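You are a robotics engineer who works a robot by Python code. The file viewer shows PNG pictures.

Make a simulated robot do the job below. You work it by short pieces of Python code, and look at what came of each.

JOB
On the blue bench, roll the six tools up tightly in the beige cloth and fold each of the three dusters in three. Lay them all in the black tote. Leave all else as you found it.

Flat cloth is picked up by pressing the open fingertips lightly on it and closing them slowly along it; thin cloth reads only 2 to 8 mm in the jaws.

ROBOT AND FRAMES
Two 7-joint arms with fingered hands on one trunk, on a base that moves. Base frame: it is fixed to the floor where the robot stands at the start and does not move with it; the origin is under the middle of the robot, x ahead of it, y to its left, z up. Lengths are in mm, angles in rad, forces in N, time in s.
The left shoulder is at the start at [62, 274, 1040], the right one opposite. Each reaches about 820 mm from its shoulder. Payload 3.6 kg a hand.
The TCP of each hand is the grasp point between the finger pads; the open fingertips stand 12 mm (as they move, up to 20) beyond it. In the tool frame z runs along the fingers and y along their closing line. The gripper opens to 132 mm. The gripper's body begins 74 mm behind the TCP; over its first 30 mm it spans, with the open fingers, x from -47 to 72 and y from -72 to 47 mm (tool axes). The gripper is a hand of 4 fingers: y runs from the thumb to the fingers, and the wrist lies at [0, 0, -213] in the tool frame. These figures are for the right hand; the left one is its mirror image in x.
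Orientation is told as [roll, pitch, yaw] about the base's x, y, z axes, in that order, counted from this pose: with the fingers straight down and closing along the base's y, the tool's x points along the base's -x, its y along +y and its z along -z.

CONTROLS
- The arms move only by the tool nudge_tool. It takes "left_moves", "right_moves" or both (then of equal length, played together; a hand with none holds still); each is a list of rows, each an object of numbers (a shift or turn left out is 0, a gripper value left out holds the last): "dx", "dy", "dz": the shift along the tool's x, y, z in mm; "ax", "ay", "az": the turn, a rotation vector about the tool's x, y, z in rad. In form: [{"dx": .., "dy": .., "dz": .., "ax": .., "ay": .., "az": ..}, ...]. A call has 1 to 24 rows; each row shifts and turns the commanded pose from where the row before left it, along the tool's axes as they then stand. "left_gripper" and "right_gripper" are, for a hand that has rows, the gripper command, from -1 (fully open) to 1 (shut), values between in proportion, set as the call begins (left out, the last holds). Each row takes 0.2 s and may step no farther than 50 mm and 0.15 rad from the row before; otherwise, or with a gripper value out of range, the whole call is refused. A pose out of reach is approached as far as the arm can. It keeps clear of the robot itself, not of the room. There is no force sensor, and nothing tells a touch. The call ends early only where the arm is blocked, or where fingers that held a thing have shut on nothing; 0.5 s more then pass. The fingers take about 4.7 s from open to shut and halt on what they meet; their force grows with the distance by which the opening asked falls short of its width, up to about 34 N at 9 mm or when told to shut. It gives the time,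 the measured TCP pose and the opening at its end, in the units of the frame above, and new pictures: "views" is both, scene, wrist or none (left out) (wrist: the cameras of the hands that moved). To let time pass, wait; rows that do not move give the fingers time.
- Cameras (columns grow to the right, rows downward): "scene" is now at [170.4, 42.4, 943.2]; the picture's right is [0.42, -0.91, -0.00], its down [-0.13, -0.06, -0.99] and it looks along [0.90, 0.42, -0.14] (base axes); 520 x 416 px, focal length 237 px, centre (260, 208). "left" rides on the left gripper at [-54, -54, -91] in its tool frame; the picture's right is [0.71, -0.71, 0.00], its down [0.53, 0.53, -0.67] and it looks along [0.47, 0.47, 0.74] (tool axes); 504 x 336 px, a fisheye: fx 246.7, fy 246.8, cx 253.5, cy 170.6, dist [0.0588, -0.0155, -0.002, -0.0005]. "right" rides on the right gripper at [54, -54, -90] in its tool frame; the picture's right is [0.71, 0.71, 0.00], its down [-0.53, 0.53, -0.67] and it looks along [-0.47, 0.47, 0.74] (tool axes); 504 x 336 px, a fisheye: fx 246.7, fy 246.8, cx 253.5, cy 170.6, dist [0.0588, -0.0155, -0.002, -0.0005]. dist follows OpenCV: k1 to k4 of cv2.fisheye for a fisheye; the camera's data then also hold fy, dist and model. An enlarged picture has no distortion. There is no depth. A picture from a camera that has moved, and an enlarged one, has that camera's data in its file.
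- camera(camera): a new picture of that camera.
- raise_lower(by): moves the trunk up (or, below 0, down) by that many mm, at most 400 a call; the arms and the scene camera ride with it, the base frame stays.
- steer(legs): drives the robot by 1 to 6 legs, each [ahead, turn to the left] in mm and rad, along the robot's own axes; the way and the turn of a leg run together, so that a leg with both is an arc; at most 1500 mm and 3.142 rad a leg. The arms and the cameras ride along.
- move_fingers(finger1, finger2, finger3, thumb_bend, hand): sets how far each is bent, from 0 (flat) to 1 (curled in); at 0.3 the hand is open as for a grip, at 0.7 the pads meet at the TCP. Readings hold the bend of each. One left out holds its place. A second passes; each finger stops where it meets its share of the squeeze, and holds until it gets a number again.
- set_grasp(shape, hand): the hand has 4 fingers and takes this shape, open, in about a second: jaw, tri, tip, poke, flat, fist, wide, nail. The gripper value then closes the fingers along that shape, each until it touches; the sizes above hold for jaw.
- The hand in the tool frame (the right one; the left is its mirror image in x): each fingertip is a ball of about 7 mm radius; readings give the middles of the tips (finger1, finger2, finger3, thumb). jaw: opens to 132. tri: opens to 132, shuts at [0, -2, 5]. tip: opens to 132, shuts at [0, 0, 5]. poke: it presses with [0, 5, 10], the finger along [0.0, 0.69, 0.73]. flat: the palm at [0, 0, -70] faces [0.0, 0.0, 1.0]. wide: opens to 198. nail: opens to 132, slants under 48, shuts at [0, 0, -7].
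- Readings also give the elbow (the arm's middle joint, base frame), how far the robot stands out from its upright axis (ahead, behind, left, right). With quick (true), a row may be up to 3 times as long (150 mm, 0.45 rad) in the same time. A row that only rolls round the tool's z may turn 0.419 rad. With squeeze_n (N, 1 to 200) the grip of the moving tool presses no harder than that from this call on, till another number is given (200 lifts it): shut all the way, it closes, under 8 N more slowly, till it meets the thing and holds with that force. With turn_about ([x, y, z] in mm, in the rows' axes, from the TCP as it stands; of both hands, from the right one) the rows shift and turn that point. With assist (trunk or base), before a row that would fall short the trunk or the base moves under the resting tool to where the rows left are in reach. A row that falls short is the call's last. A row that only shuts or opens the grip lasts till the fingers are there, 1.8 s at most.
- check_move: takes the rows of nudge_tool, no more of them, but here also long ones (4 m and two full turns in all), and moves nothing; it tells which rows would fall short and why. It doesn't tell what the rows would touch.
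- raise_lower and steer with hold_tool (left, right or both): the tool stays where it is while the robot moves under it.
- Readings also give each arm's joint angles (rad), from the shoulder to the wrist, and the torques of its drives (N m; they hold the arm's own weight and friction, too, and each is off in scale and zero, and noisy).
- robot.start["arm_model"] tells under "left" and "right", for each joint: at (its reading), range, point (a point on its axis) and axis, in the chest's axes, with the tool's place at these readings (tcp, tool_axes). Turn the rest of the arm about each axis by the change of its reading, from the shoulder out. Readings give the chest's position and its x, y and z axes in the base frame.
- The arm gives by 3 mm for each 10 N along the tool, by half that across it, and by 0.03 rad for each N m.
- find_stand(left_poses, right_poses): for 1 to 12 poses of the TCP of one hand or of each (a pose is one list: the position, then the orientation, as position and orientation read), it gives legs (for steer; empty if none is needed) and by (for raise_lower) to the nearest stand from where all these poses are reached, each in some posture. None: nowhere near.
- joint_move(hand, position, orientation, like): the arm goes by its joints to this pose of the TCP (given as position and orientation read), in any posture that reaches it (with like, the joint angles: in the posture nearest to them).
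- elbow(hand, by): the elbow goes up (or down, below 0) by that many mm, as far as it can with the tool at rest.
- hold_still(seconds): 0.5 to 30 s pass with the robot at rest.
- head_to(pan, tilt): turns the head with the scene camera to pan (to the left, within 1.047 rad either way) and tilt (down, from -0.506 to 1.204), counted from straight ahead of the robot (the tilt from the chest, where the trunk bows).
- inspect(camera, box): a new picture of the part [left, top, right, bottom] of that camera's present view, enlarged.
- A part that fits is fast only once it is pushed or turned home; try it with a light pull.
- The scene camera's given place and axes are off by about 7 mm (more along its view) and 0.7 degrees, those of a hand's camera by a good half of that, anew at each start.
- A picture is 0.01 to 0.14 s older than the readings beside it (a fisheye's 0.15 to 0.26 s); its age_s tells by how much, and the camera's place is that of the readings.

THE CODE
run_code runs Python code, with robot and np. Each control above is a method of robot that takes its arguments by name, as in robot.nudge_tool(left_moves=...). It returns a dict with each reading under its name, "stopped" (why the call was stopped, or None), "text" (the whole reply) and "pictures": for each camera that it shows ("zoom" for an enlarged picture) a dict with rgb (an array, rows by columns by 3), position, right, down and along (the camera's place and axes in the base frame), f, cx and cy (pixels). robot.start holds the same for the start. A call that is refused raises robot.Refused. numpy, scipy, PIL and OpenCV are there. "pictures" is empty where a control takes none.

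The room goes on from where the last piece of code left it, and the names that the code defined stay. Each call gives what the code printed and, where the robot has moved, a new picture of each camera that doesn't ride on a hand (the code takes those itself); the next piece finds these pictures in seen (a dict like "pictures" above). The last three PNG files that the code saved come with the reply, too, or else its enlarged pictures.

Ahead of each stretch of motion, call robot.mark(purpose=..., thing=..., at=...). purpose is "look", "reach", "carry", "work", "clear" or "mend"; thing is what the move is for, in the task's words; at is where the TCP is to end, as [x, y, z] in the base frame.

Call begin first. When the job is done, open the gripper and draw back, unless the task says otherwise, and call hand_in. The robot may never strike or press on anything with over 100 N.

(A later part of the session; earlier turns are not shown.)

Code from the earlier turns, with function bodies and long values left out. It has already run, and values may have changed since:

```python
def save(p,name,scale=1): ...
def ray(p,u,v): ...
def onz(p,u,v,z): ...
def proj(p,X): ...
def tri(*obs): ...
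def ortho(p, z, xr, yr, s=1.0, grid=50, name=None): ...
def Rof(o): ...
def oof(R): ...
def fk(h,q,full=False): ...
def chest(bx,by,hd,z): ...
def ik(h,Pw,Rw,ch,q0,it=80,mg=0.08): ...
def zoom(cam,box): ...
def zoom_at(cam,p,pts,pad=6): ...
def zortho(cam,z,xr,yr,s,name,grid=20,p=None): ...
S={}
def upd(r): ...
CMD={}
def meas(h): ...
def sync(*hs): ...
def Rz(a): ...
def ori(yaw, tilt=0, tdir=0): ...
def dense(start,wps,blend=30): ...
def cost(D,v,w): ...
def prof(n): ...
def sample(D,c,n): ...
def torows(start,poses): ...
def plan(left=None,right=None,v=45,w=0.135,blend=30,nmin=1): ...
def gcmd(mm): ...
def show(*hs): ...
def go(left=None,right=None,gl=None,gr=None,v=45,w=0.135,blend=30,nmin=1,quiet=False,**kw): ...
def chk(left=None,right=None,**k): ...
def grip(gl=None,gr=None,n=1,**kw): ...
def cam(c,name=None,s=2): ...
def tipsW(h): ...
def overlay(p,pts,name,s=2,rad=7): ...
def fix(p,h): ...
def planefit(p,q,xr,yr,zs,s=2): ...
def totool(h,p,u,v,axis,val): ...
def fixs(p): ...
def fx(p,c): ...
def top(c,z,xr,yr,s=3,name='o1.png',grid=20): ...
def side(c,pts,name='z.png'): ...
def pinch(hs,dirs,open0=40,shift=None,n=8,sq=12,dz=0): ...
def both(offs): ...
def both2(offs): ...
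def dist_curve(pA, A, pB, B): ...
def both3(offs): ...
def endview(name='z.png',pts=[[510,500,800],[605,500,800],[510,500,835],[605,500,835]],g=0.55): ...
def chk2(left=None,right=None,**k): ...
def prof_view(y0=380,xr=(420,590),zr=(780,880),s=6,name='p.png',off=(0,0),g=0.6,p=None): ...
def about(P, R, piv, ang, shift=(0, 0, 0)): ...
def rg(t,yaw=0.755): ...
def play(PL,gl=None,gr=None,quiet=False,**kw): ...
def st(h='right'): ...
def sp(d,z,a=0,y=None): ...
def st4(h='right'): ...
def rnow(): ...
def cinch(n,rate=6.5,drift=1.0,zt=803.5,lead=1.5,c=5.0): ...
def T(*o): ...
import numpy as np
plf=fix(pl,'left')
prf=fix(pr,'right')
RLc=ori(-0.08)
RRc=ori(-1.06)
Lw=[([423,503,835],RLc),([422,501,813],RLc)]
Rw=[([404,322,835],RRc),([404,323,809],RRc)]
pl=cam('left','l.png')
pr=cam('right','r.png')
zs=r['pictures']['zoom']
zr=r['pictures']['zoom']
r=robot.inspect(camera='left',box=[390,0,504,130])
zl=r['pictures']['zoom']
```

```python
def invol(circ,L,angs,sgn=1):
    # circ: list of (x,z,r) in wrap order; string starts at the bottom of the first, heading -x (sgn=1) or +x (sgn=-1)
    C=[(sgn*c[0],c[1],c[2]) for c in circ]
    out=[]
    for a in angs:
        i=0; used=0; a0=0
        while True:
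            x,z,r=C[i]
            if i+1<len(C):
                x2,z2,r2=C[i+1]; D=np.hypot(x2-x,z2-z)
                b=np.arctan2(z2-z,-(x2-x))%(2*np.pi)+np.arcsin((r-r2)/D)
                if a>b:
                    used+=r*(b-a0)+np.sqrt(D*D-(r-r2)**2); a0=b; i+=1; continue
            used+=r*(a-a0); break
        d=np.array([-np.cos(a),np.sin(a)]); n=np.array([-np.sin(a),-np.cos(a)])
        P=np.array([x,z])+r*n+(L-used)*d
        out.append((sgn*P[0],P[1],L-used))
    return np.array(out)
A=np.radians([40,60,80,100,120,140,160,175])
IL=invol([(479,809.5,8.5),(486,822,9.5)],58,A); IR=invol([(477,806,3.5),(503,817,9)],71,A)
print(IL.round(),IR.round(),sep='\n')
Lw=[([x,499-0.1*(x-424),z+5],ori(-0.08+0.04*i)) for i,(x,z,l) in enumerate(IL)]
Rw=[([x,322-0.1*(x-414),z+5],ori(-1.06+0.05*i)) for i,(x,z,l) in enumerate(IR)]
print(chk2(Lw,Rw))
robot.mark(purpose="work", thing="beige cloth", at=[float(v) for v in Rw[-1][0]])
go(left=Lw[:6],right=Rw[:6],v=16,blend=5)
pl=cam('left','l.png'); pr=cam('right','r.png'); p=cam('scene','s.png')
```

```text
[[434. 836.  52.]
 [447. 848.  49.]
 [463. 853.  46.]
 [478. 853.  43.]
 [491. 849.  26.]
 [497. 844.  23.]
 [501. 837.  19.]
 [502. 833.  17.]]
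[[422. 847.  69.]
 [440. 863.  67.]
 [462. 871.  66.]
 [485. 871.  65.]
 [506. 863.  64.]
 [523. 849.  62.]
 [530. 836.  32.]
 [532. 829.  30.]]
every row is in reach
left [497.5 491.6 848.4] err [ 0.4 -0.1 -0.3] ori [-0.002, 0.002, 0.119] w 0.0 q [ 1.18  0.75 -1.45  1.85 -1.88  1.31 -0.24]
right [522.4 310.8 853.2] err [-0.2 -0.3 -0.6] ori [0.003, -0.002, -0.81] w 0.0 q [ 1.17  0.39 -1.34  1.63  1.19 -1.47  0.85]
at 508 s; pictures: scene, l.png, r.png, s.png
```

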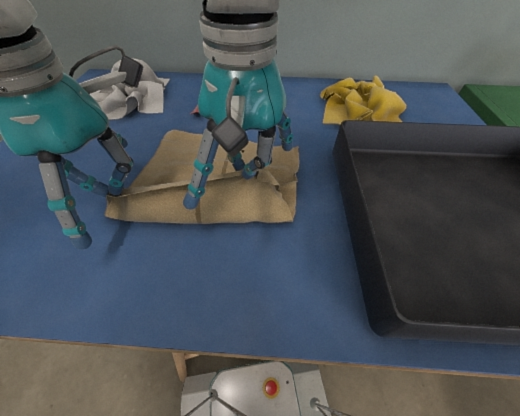

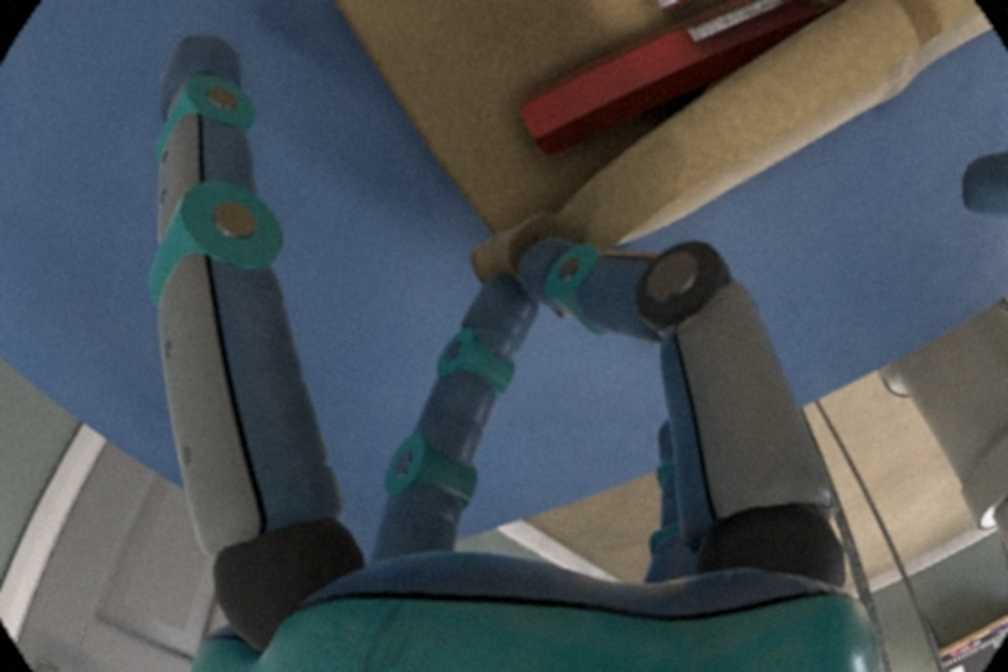

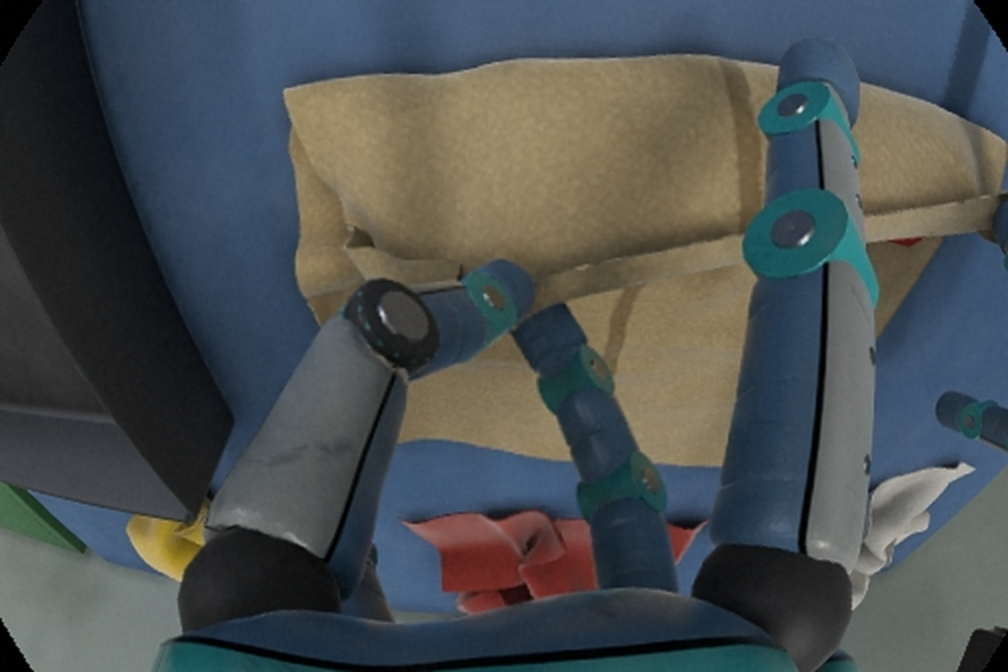

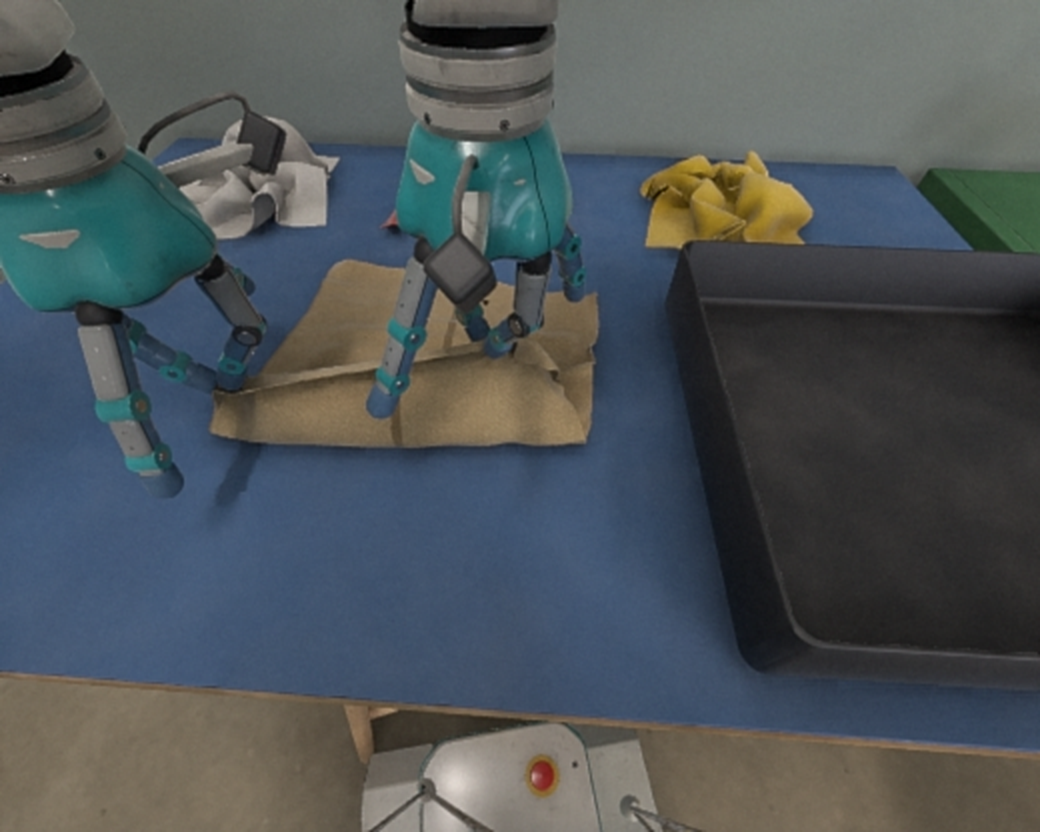

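```python
top('scene',808,(430,600),(220,540),3,'o1.png',10)
r=robot.inspect(camera='scene',box=[240,150,320,230]); zs=r['pictures']['zoom']; save(zs,'z1.png',2)
```

```text
at 508 s; pictures: o1.png, z1.png
```

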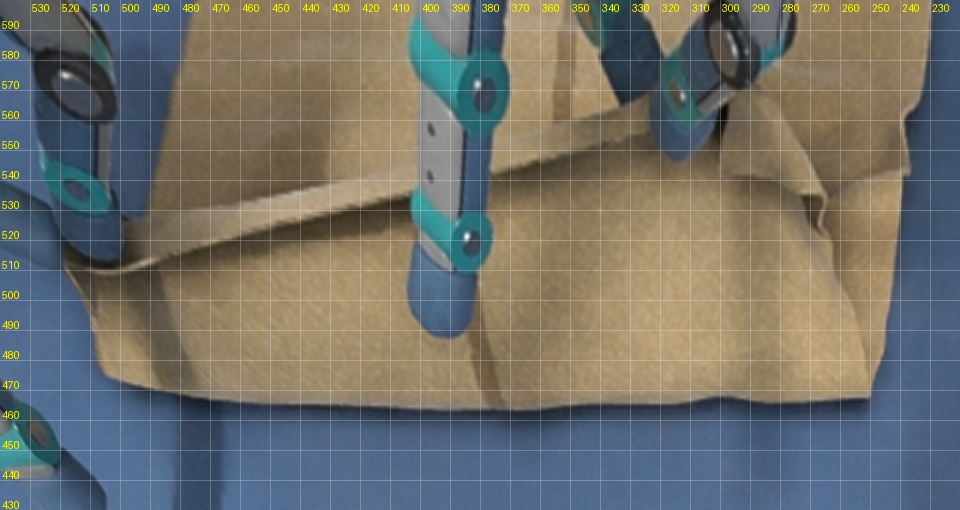

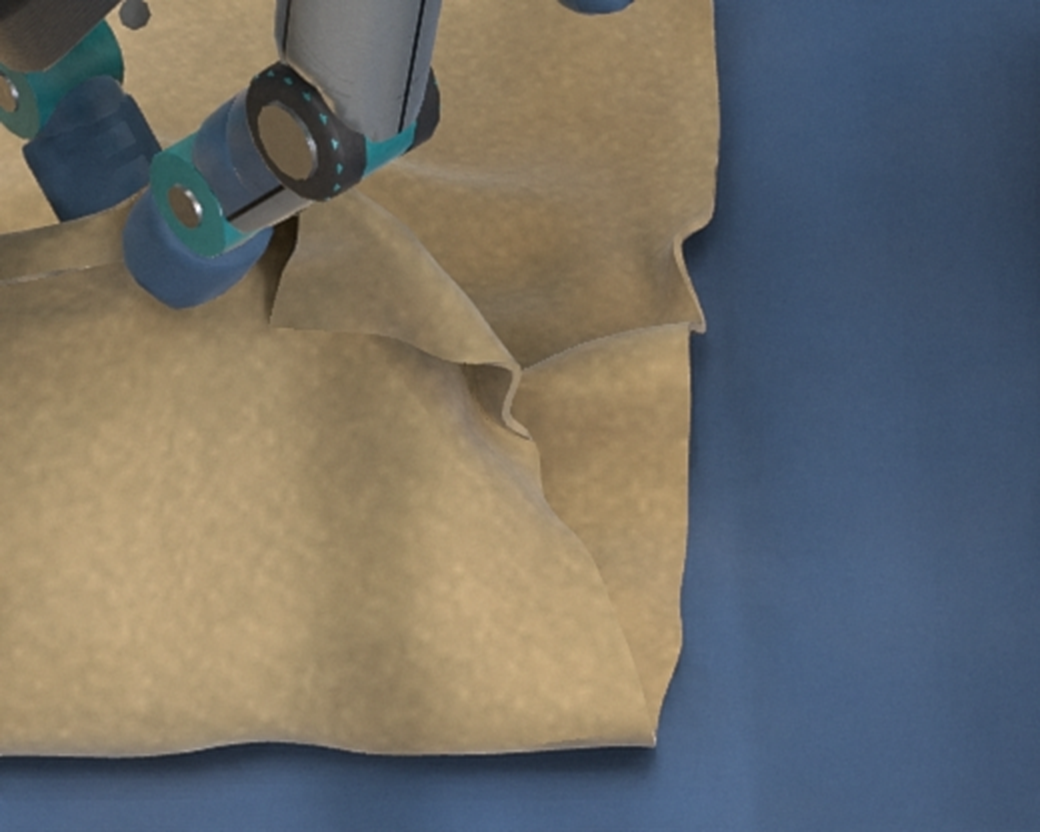

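```python
RLe=ori(0.35); RRe=ori(-0.75)
go(left=[([504,491,842],ori(0.25)),([507,491,836],RLe)],right=[([531,310,842],ori(-0.78)),([534,309,833],RRe)],v=8,blend=3)
pr=cam('right','r0.png')
robot.mark(purpose="clear", thing="beige cloth", at=[560,275,850])
grip(gl=22,gr=22,n=2)
go(left=[([522,496,834],RLe),([535,500,846],RLe),([560,500,862],ori(0.2))],right=[([548,292,830],RRe),([562,276,828],RRe),([575,272,860],ori(-0.5))],v=14,blend=5)
pl=cam('left','l.png'); pr=cam('right','r.png'); p=cam('scene','s.png')
```

```text
left [507.1 490.4 835.4] err [ 0.1 -0.6 -0.6] ori [-0.002, -0.002, 0.353] w 0.0 q [ 1.14  0.72 -1.44  1.78 -1.9   1.31 -0.04]
right [533.7 308.9 832.7] err [-0.3 -0.1 -0.3] ori [0.0, 0.002, -0.753] w 0.0 q [ 1.15  0.38 -1.36  1.55  1.18 -1.43  0.74]
left [507.2 491.1 835.2] err [ 0.2  0.1 -0.8] ori [0.0, -0.002, 0.353] w 21.6 q [ 1.14  0.72 -1.44  1.78 -1.9   1.31 -0.04]
right [533.5 308.2 831.9] err [-0.5 -0.8 -1.1] ori [0.0, 0.0, -0.754] w 22.6 q [ 1.15  0.38 -1.36  1.56  1.18 -1.43  0.74]
left [560.4 499.6 861.1] err [ 0.4 -0.4 -0.9] ori [0.003, -0.003, 0.201] w 21.2 q [ 1.22  0.68 -1.4   1.6  -1.8   1.33 -0.35]
right [575.  270.8 859.3] err [ 0.  -1.2 -0.7] ori [0.0, -0.005, -0.501] w 22.6 q [ 1.2   0.5  -1.35  1.56  1.27 -1.42  0.38]
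at 513 s; pictures: scene, l.png, r.png, s.png
```

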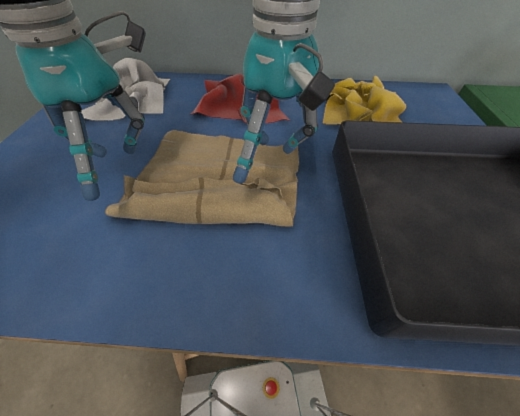

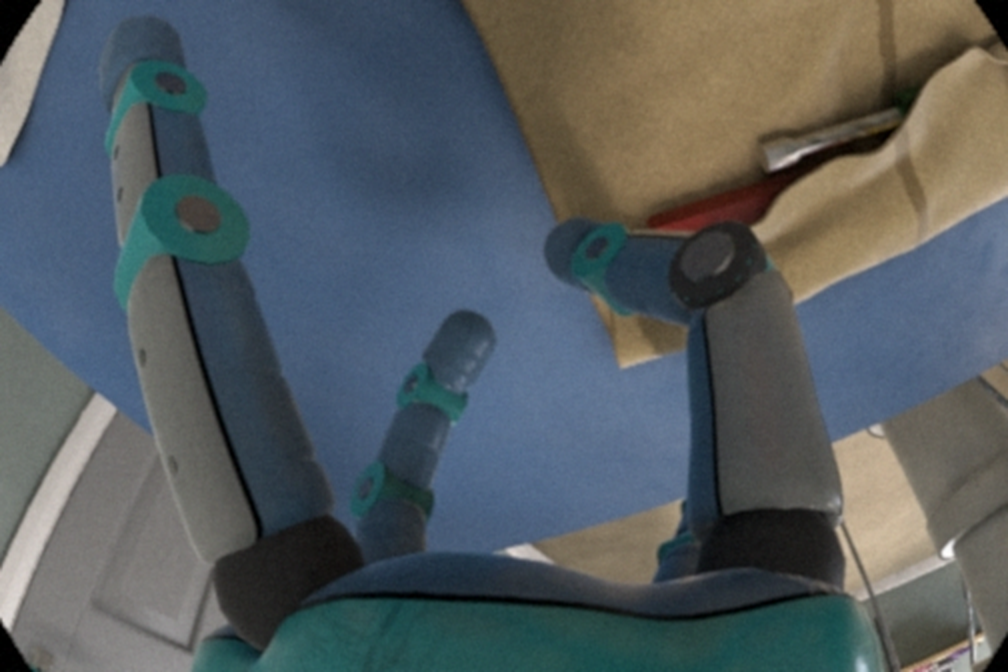

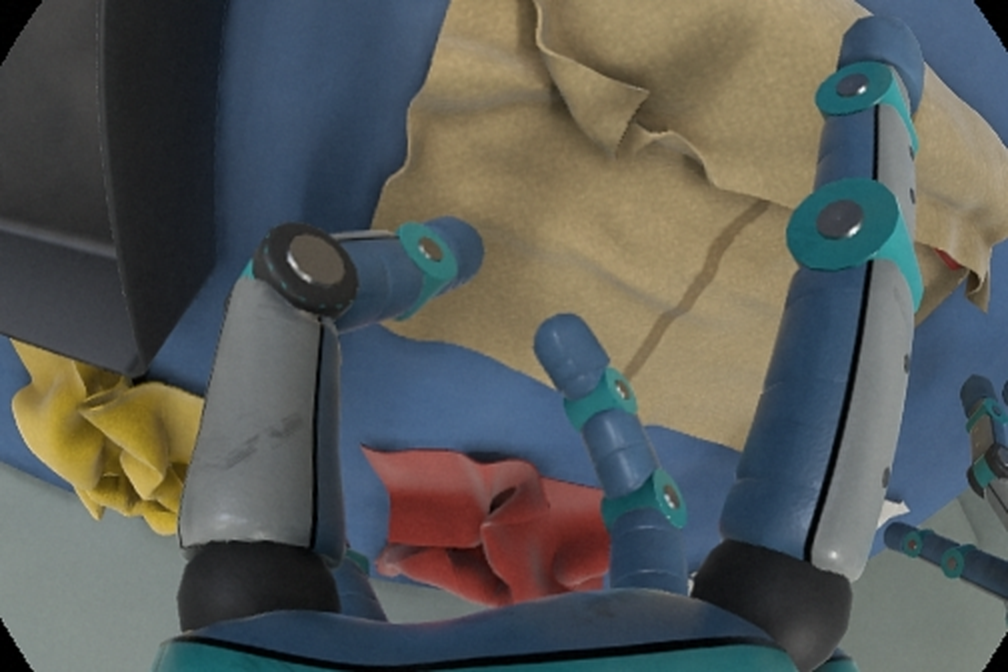

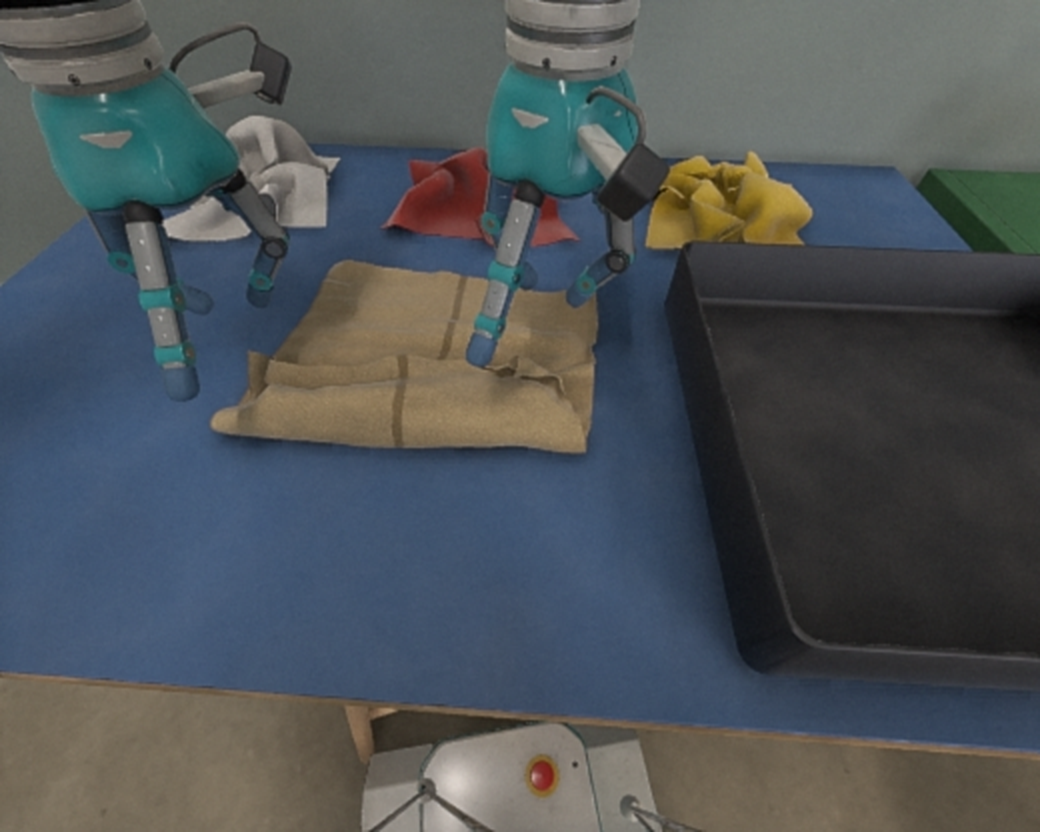

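```python
side('scene',[[450,520,800],[450,230,800],[560,520,840],[560,230,840]],'z1.png')
r=robot.inspect(camera='left',box=[290,0,504,200]); zl=r['pictures']['zoom']; save(zl,'z2.png',2)
top('scene',803,(440,700),(210,540),3,'o1.png',20)
```

```text
at 513 s; pictures: z1.png, z2.png, o1.png
```

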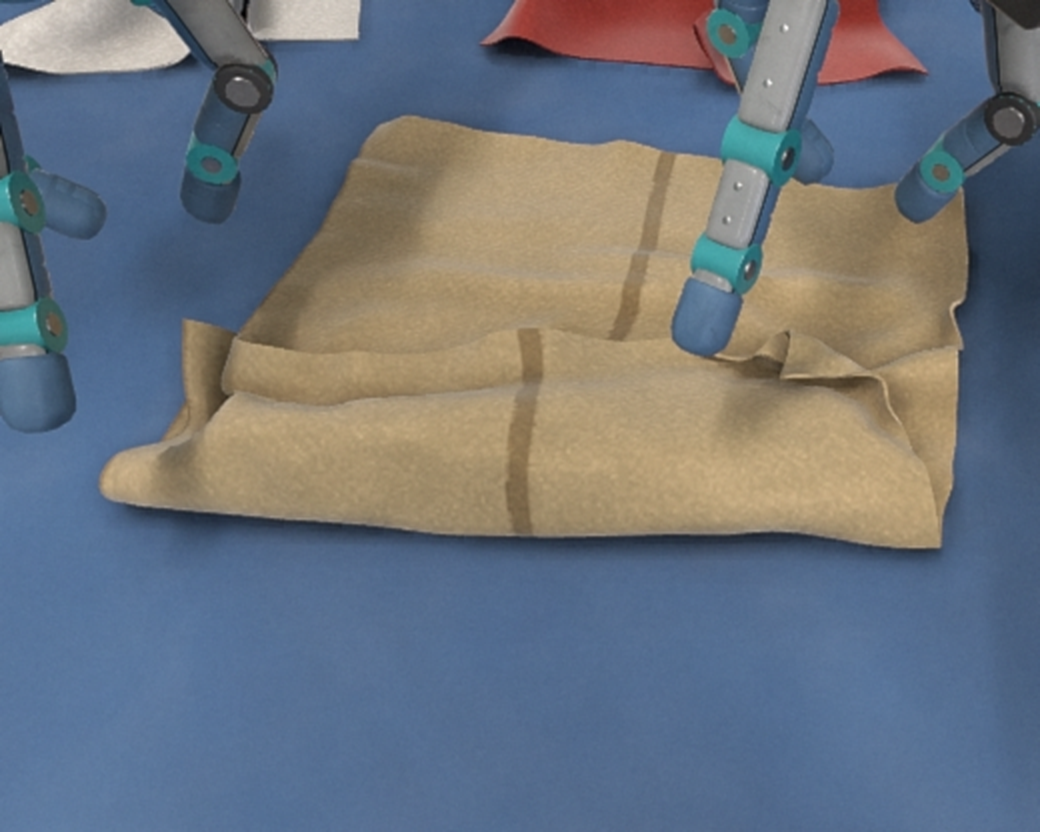

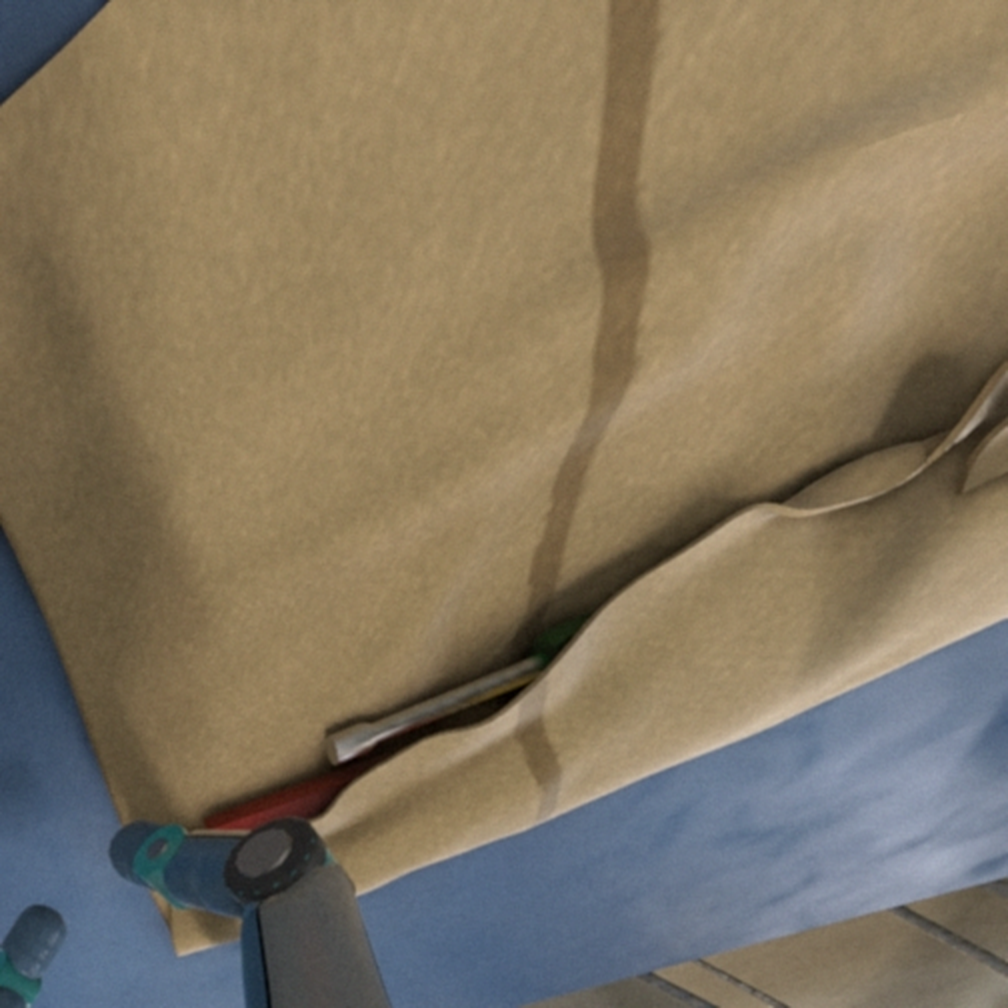

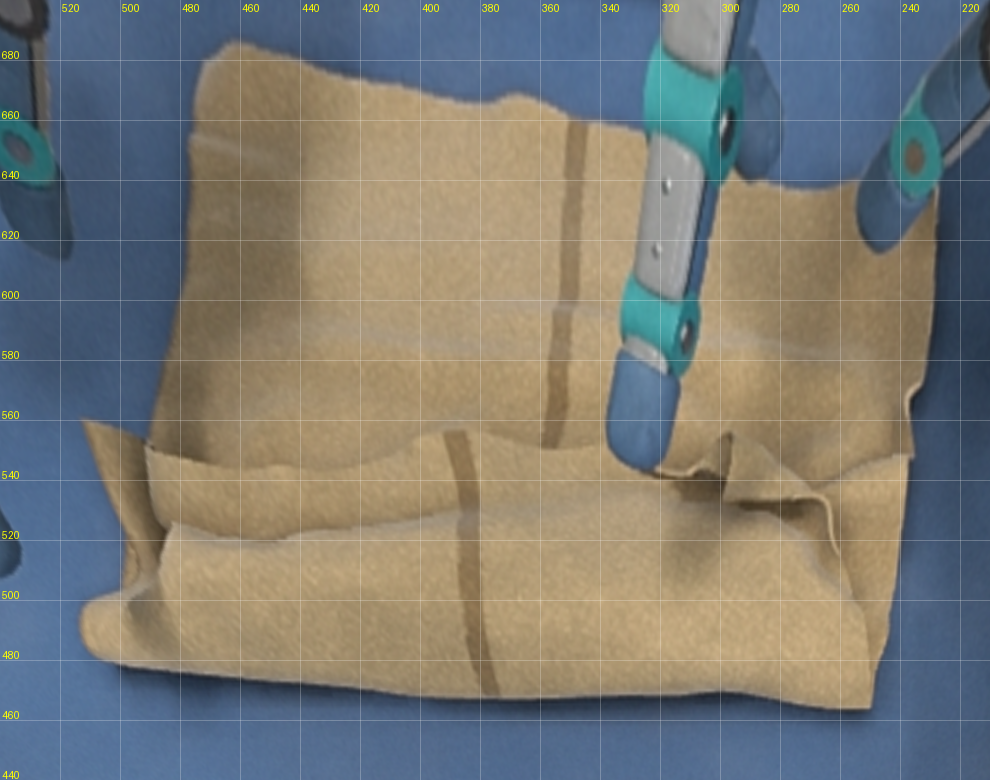

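```python
zs=zoom_at('scene',p,[[450,520,800],[450,230,800],[560,520,840],[560,230,840]])
zlf=fix(zl,'left'); prf=fix(pr,'right')
print('stripe edge',tri((zs,528/2,329/2),(zlf,530/2,697/2)), tri((zs,528/2,329/2),(prf,765/2,202/2)))
print('stripe valley',tri((zs,532/2,385/2),(zlf,537/2,745/2)))
print('corner L',tri((zs,184/2,320/2),(prf,988/2,311/2)))
print('dog tip',tri((zs,781/2,377/2),(prf,647/2,90/2)))
print('dog apex',tri((zs,790/2,332/2),(prf,617/2,152/2)))
print('dog right',tri((zs,880/2,378/2),(prf,540/2,47/2)))
print('nut', onz(zlf,345/2,745/2,809.5), 'red butt',onz(zlf,212/2,822/2,815))
ortho(fix(pl,'left'),812,(440,600),(330,540),4,10,'o1.png');
```

```text
stripe edge (array([531.8, 379.5, 827. ]), [0.8, 0.8]) (array([554.6, 379.9, 790.3]), [14.2, 14.2])
stripe valley (array([512. , 375.3, 822.7]), [1.5, 1.5])
corner L (array([537.9, 494.5, 820.6]), [2.5, 2.5])
dog tip (array([523.9, 297.3, 811.5]), [2.0, 2.0])
dog apex (array([543.9, 295.2, 812.6]), [1.3, 1.3])
dog right (array([521.7, 264.9, 814.3]), [2.1, 2.1])
nut [535.083 416.05  809.5  ] red butt [536.328 461.586 815.   ]
at 513 s; pictures: o1.png
```

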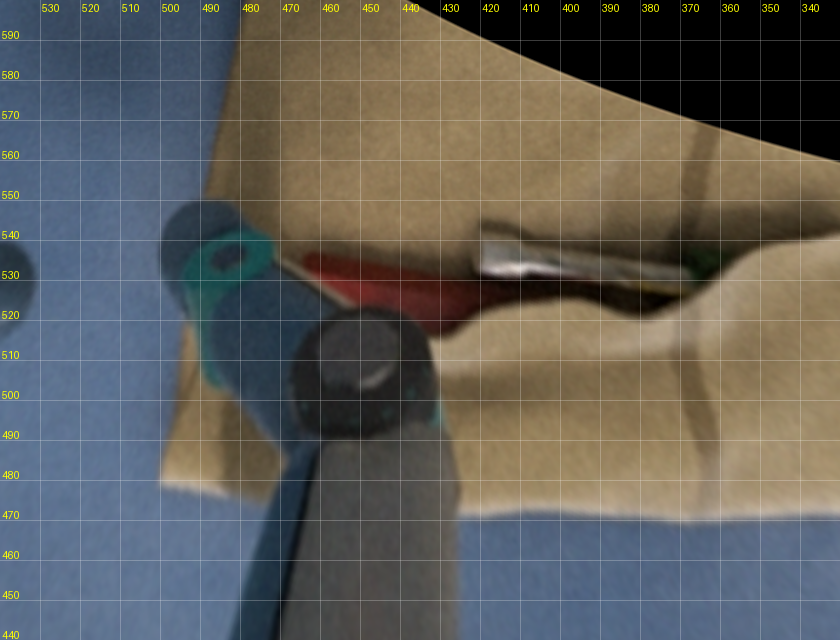

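```python
R0=ori(-0.1); RRf=ori(-0.6)
robot.mark(purpose="work", thing="beige cloth", at=[547,412,820])
Lw=[([530,450,868],R0),([508,418,856],R0),([508,418,840],R0)]
Rw=[([600,258,858],RRf),([620,246,850],RRf),([624,242,842],RRf)]
go(left=Lw,right=Rw,gl=58,gr=22,v=22,blend=8)
side('scene',[[450,520,800],[450,330,800],[560,520,840],[560,330,840]],'z1.png')
go(left=[([516,417,837],R0),([530,416,833],R0),([541,415,826],R0),([548,414,819],R0)],v=8,blend=3)
side('scene',[[450,520,800],[450,330,800],[560,520,840],[560,330,840]],'z2.png')
pl=cam('left','l.png')
```

```text
left [507.6 417.3 839.2] err [-0.4 -0.7 -0.8] ori [-0.002, -0.002, -0.096] w 56.0 q [ 1.22  0.52 -1.48  1.7  -1.89  1.33 -0.37]
right [623.7 241.  841.5] err [-0.3 -1.  -0.5] ori [-0.004, -0.004, -0.698] w 22.6 q [ 1.17  0.52 -1.32  1.4   1.28 -1.38  0.38]
left [547.8 414.4 818.2] err [-0.2  0.4 -0.8] ori [-0.003, 0.0, -0.096] w 56.2 q [ 1.21  0.44 -1.47  1.48 -1.86  1.28 -0.52]
at 517 s; pictures: scene, z1.png, z2.png, l.png
```

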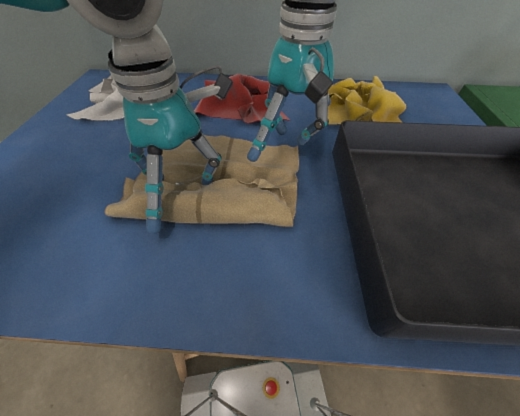

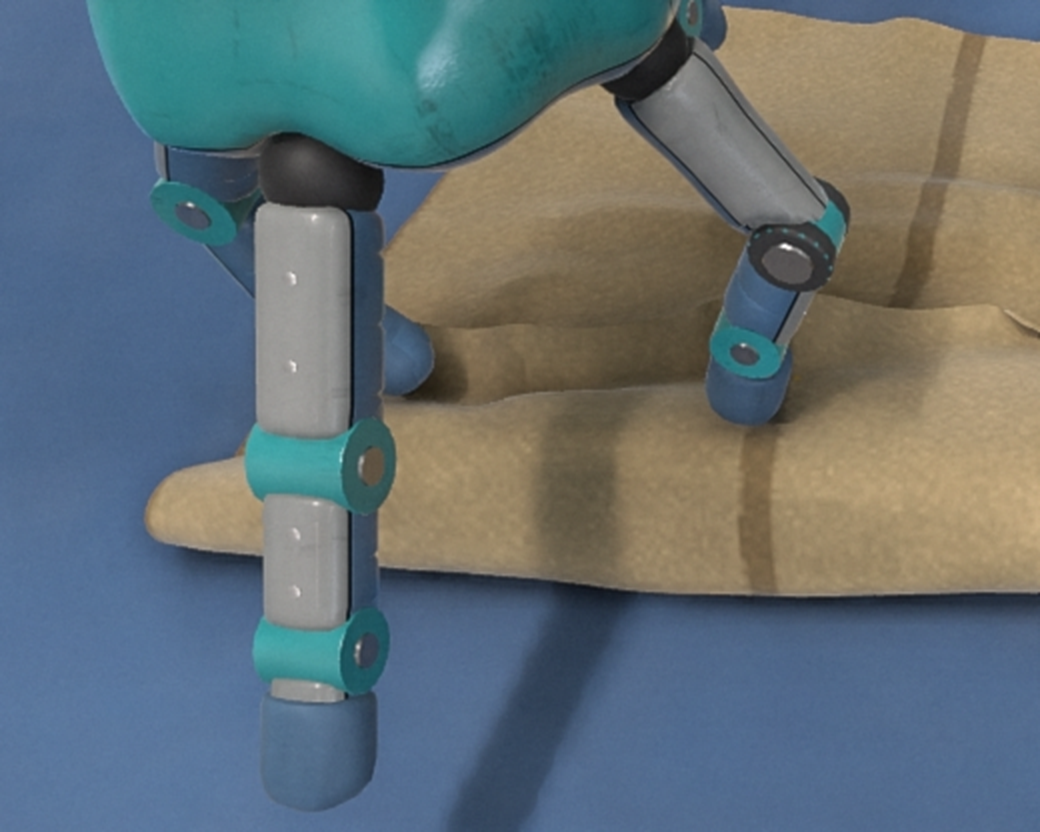

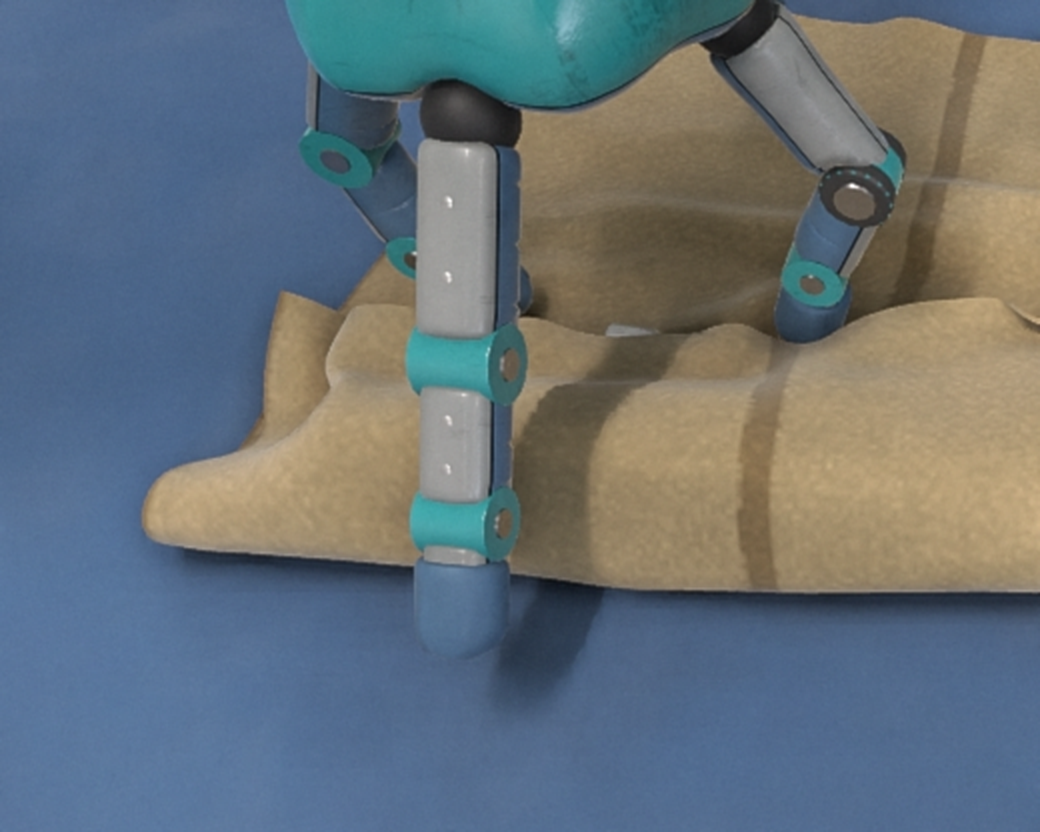

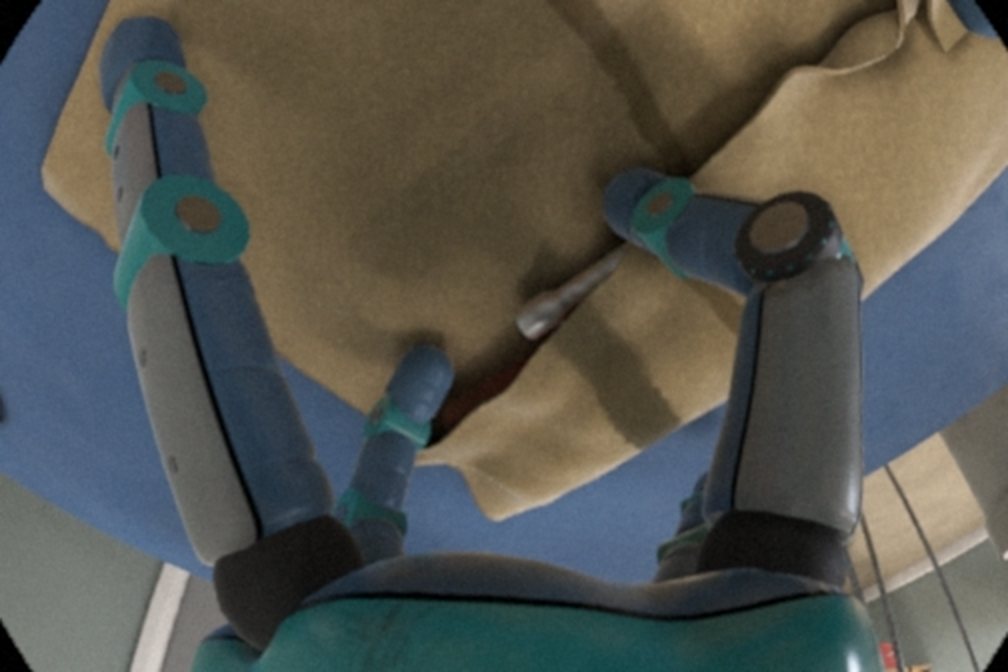

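```python
show(); print(CMD['right']); print(RRf); print(meas('right'))
pr=cam('right','r.png'); p=cam('scene','s.png')
```

```text
left [547.8 414.4 818.2] err [-0.2  0.4 -0.8] ori [-0.003, 0.0, -0.096] w 56.2 q [ 1.21  0.44 -1.47  1.48 -1.86  1.28 -0.52]
right [623.6 241.4 841. ] err [-0.4 -0.6 -1. ] ori [-0.004, -0.004, -0.698] w 22.6 q [ 1.17  0.52 -1.32  1.4   1.27 -1.38  0.38]
(array([624., 242., 842.]), array([[-0.765,  0.644,  0.   ],
       [ 0.644,  0.765,  0.   ],
       [ 0.   ,  0.   , -1.   ]]))
[[-0.765  0.644  0.   ]
 [ 0.644  0.765  0.   ]
 [ 0.     0.    -1.   ]]
(array([623.6, 241.4, 841. ]), array([[-0.698,  0.716,  0.   ],
       [ 0.716,  0.698, -0.006],
       [-0.004, -0.004, -1.   ]]))
at 517 s; pictures: r.png, s.png
```

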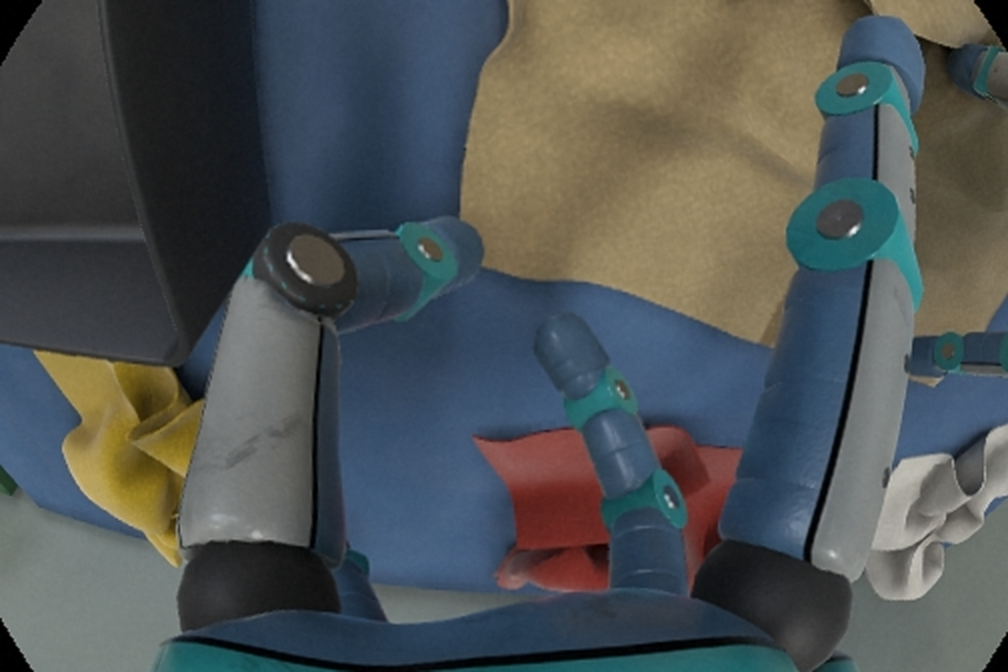

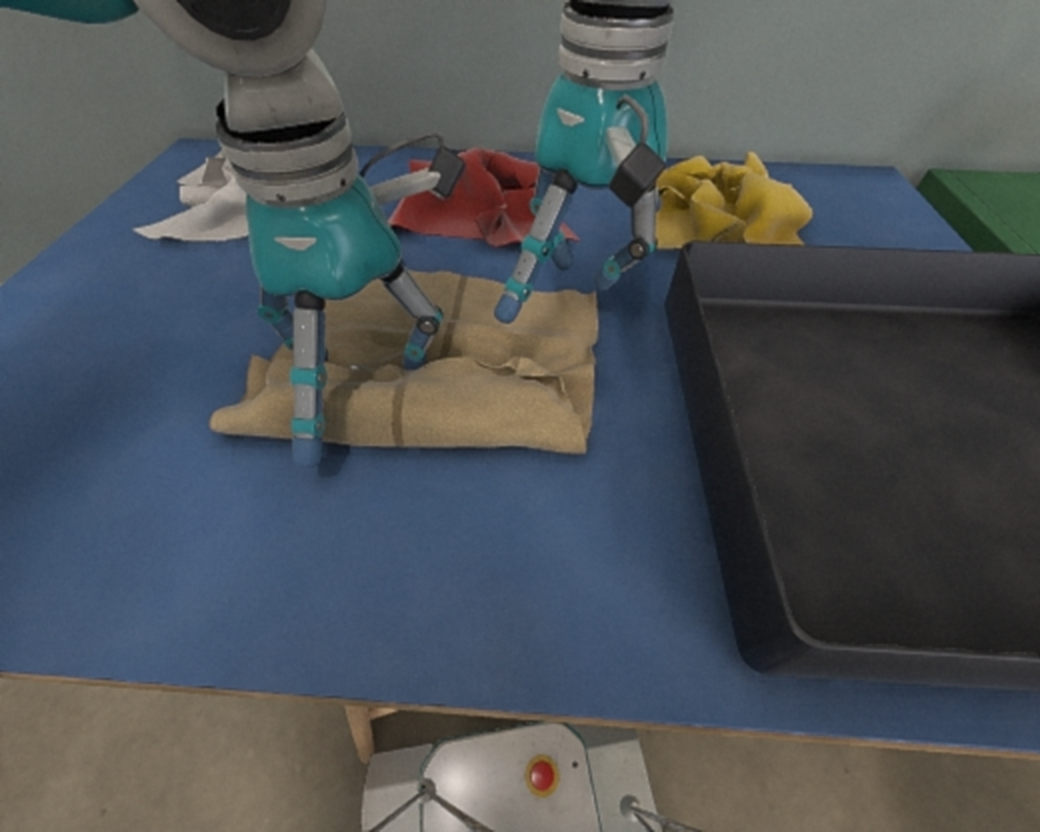

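```python
R0=np.diag([-1.,1.,-1.])
import types
g=globals(); used=set()
for n,f in list(g.items()):
    if isinstance(f,types.FunctionType) and f.__globals__ is g:
        def names(c):
            s=set(c.co_names)
            for k in c.co_consts:
                if isinstance(k,types.CodeType): s|=names(k)
            return s
        used|={x for x in names(f.__code__) if x in g and not isinstance(g[x],(types.FunctionType,types.ModuleType))}
print(used)
print(ori(0),meas('right'),meas('left'),CMD)
ortho(fix(pr,'right'),799,(560,700),(150,330),5,10,'o1.png');
```

```text
{'yr', 'CO', 'H', 'Slerp', 'nn', 'CMD', 'ya', 'ez', 'R0_', 'yl', 'Rot', 'R0', 'u', 'P0', 'HZ', 'robot', 'AM', 'S', 'L0', 'aa'}
[[-1.  0.  0.]
 [ 0.  1.  0.]
 [ 0.  0. -1.]] (array([623.6, 241.4, 841. ]), array([[-0.766,  0.643,  0.   ],
       [ 0.643,  0.766, -0.006],
       [-0.004, -0.004, -1.   ]])) (array([547.8, 414.4, 818.2]), array([[-0.995,  0.096, -0.   ],
       [ 0.096,  0.995, -0.003],
       [ 0.   , -0.003, -1.   ]])) {'left': (array([548., 414., 819.]), array([[-0.995,  0.1  ,  0.   ],
       [ 0.1  ,  0.995,  0.   ],
       [ 0.   ,  0.   , -1.   ]])), 'right': (array([624., 242., 842.]), array([[-0.765,  0.644,  0.   ],
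       [ 0.644,  0.765,  0.   ],
       [ 0.   ,  0.   , -1.   ]]))}
at 517 s; pictures: o1.png
```

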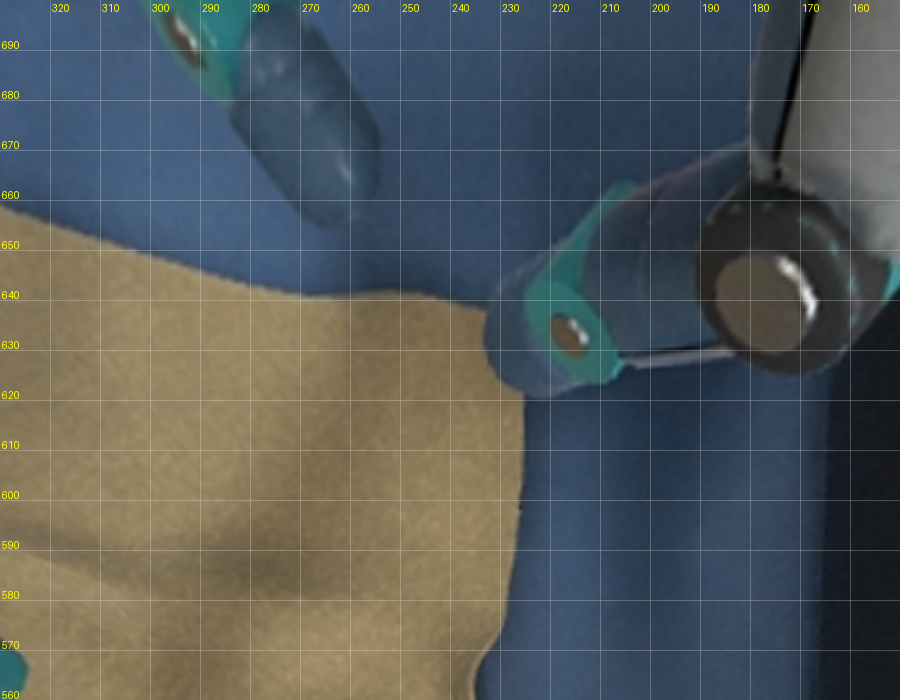

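```python
RLf=ori(-0.1); RRf=ori(-1.2)
robot.mark(purpose="reach", thing="beige cloth", at=[668,470,813])
Lw=[([562,415,824],RLf),([600,440,848],RLf),([666,468,840],RLf)]
Rw=[([626,243,840],ori(-0.8)),([630,244,836],ori(-1.05)),([632,245,828],RRf)]
print(chk2(Lw+[([668,468,813],RLf)],Rw+[([632,245,809],RRf)]))
go(left=Lw,right=Rw,gl=22,gr=24,v=22,blend=10)
pl=cam('left','l.png'); pr=cam('right','r.png'); p=cam('scene')
ortho(fix(pl,'left'),804,(600,720),(400,530),6,10,'o1.png');
```

```text
every row is in reach
left [666.3 467.4 839.7] err [ 0.3 -0.6 -0.3] ori [-0.002, 0.004, -0.098] w 21.6 q [ 1.3   0.3  -1.39  0.84 -1.69  1.3  -1.04]
right [632.5 243.7 827.6] err [ 0.5 -1.3 -0.4] ori [0.0, -0.002, -1.199] w 24.4 q [ 1.14  0.49 -1.29  1.32  1.25 -1.37  0.84]
at 519 s; pictures: scene, l.png, r.png, o1.png
```

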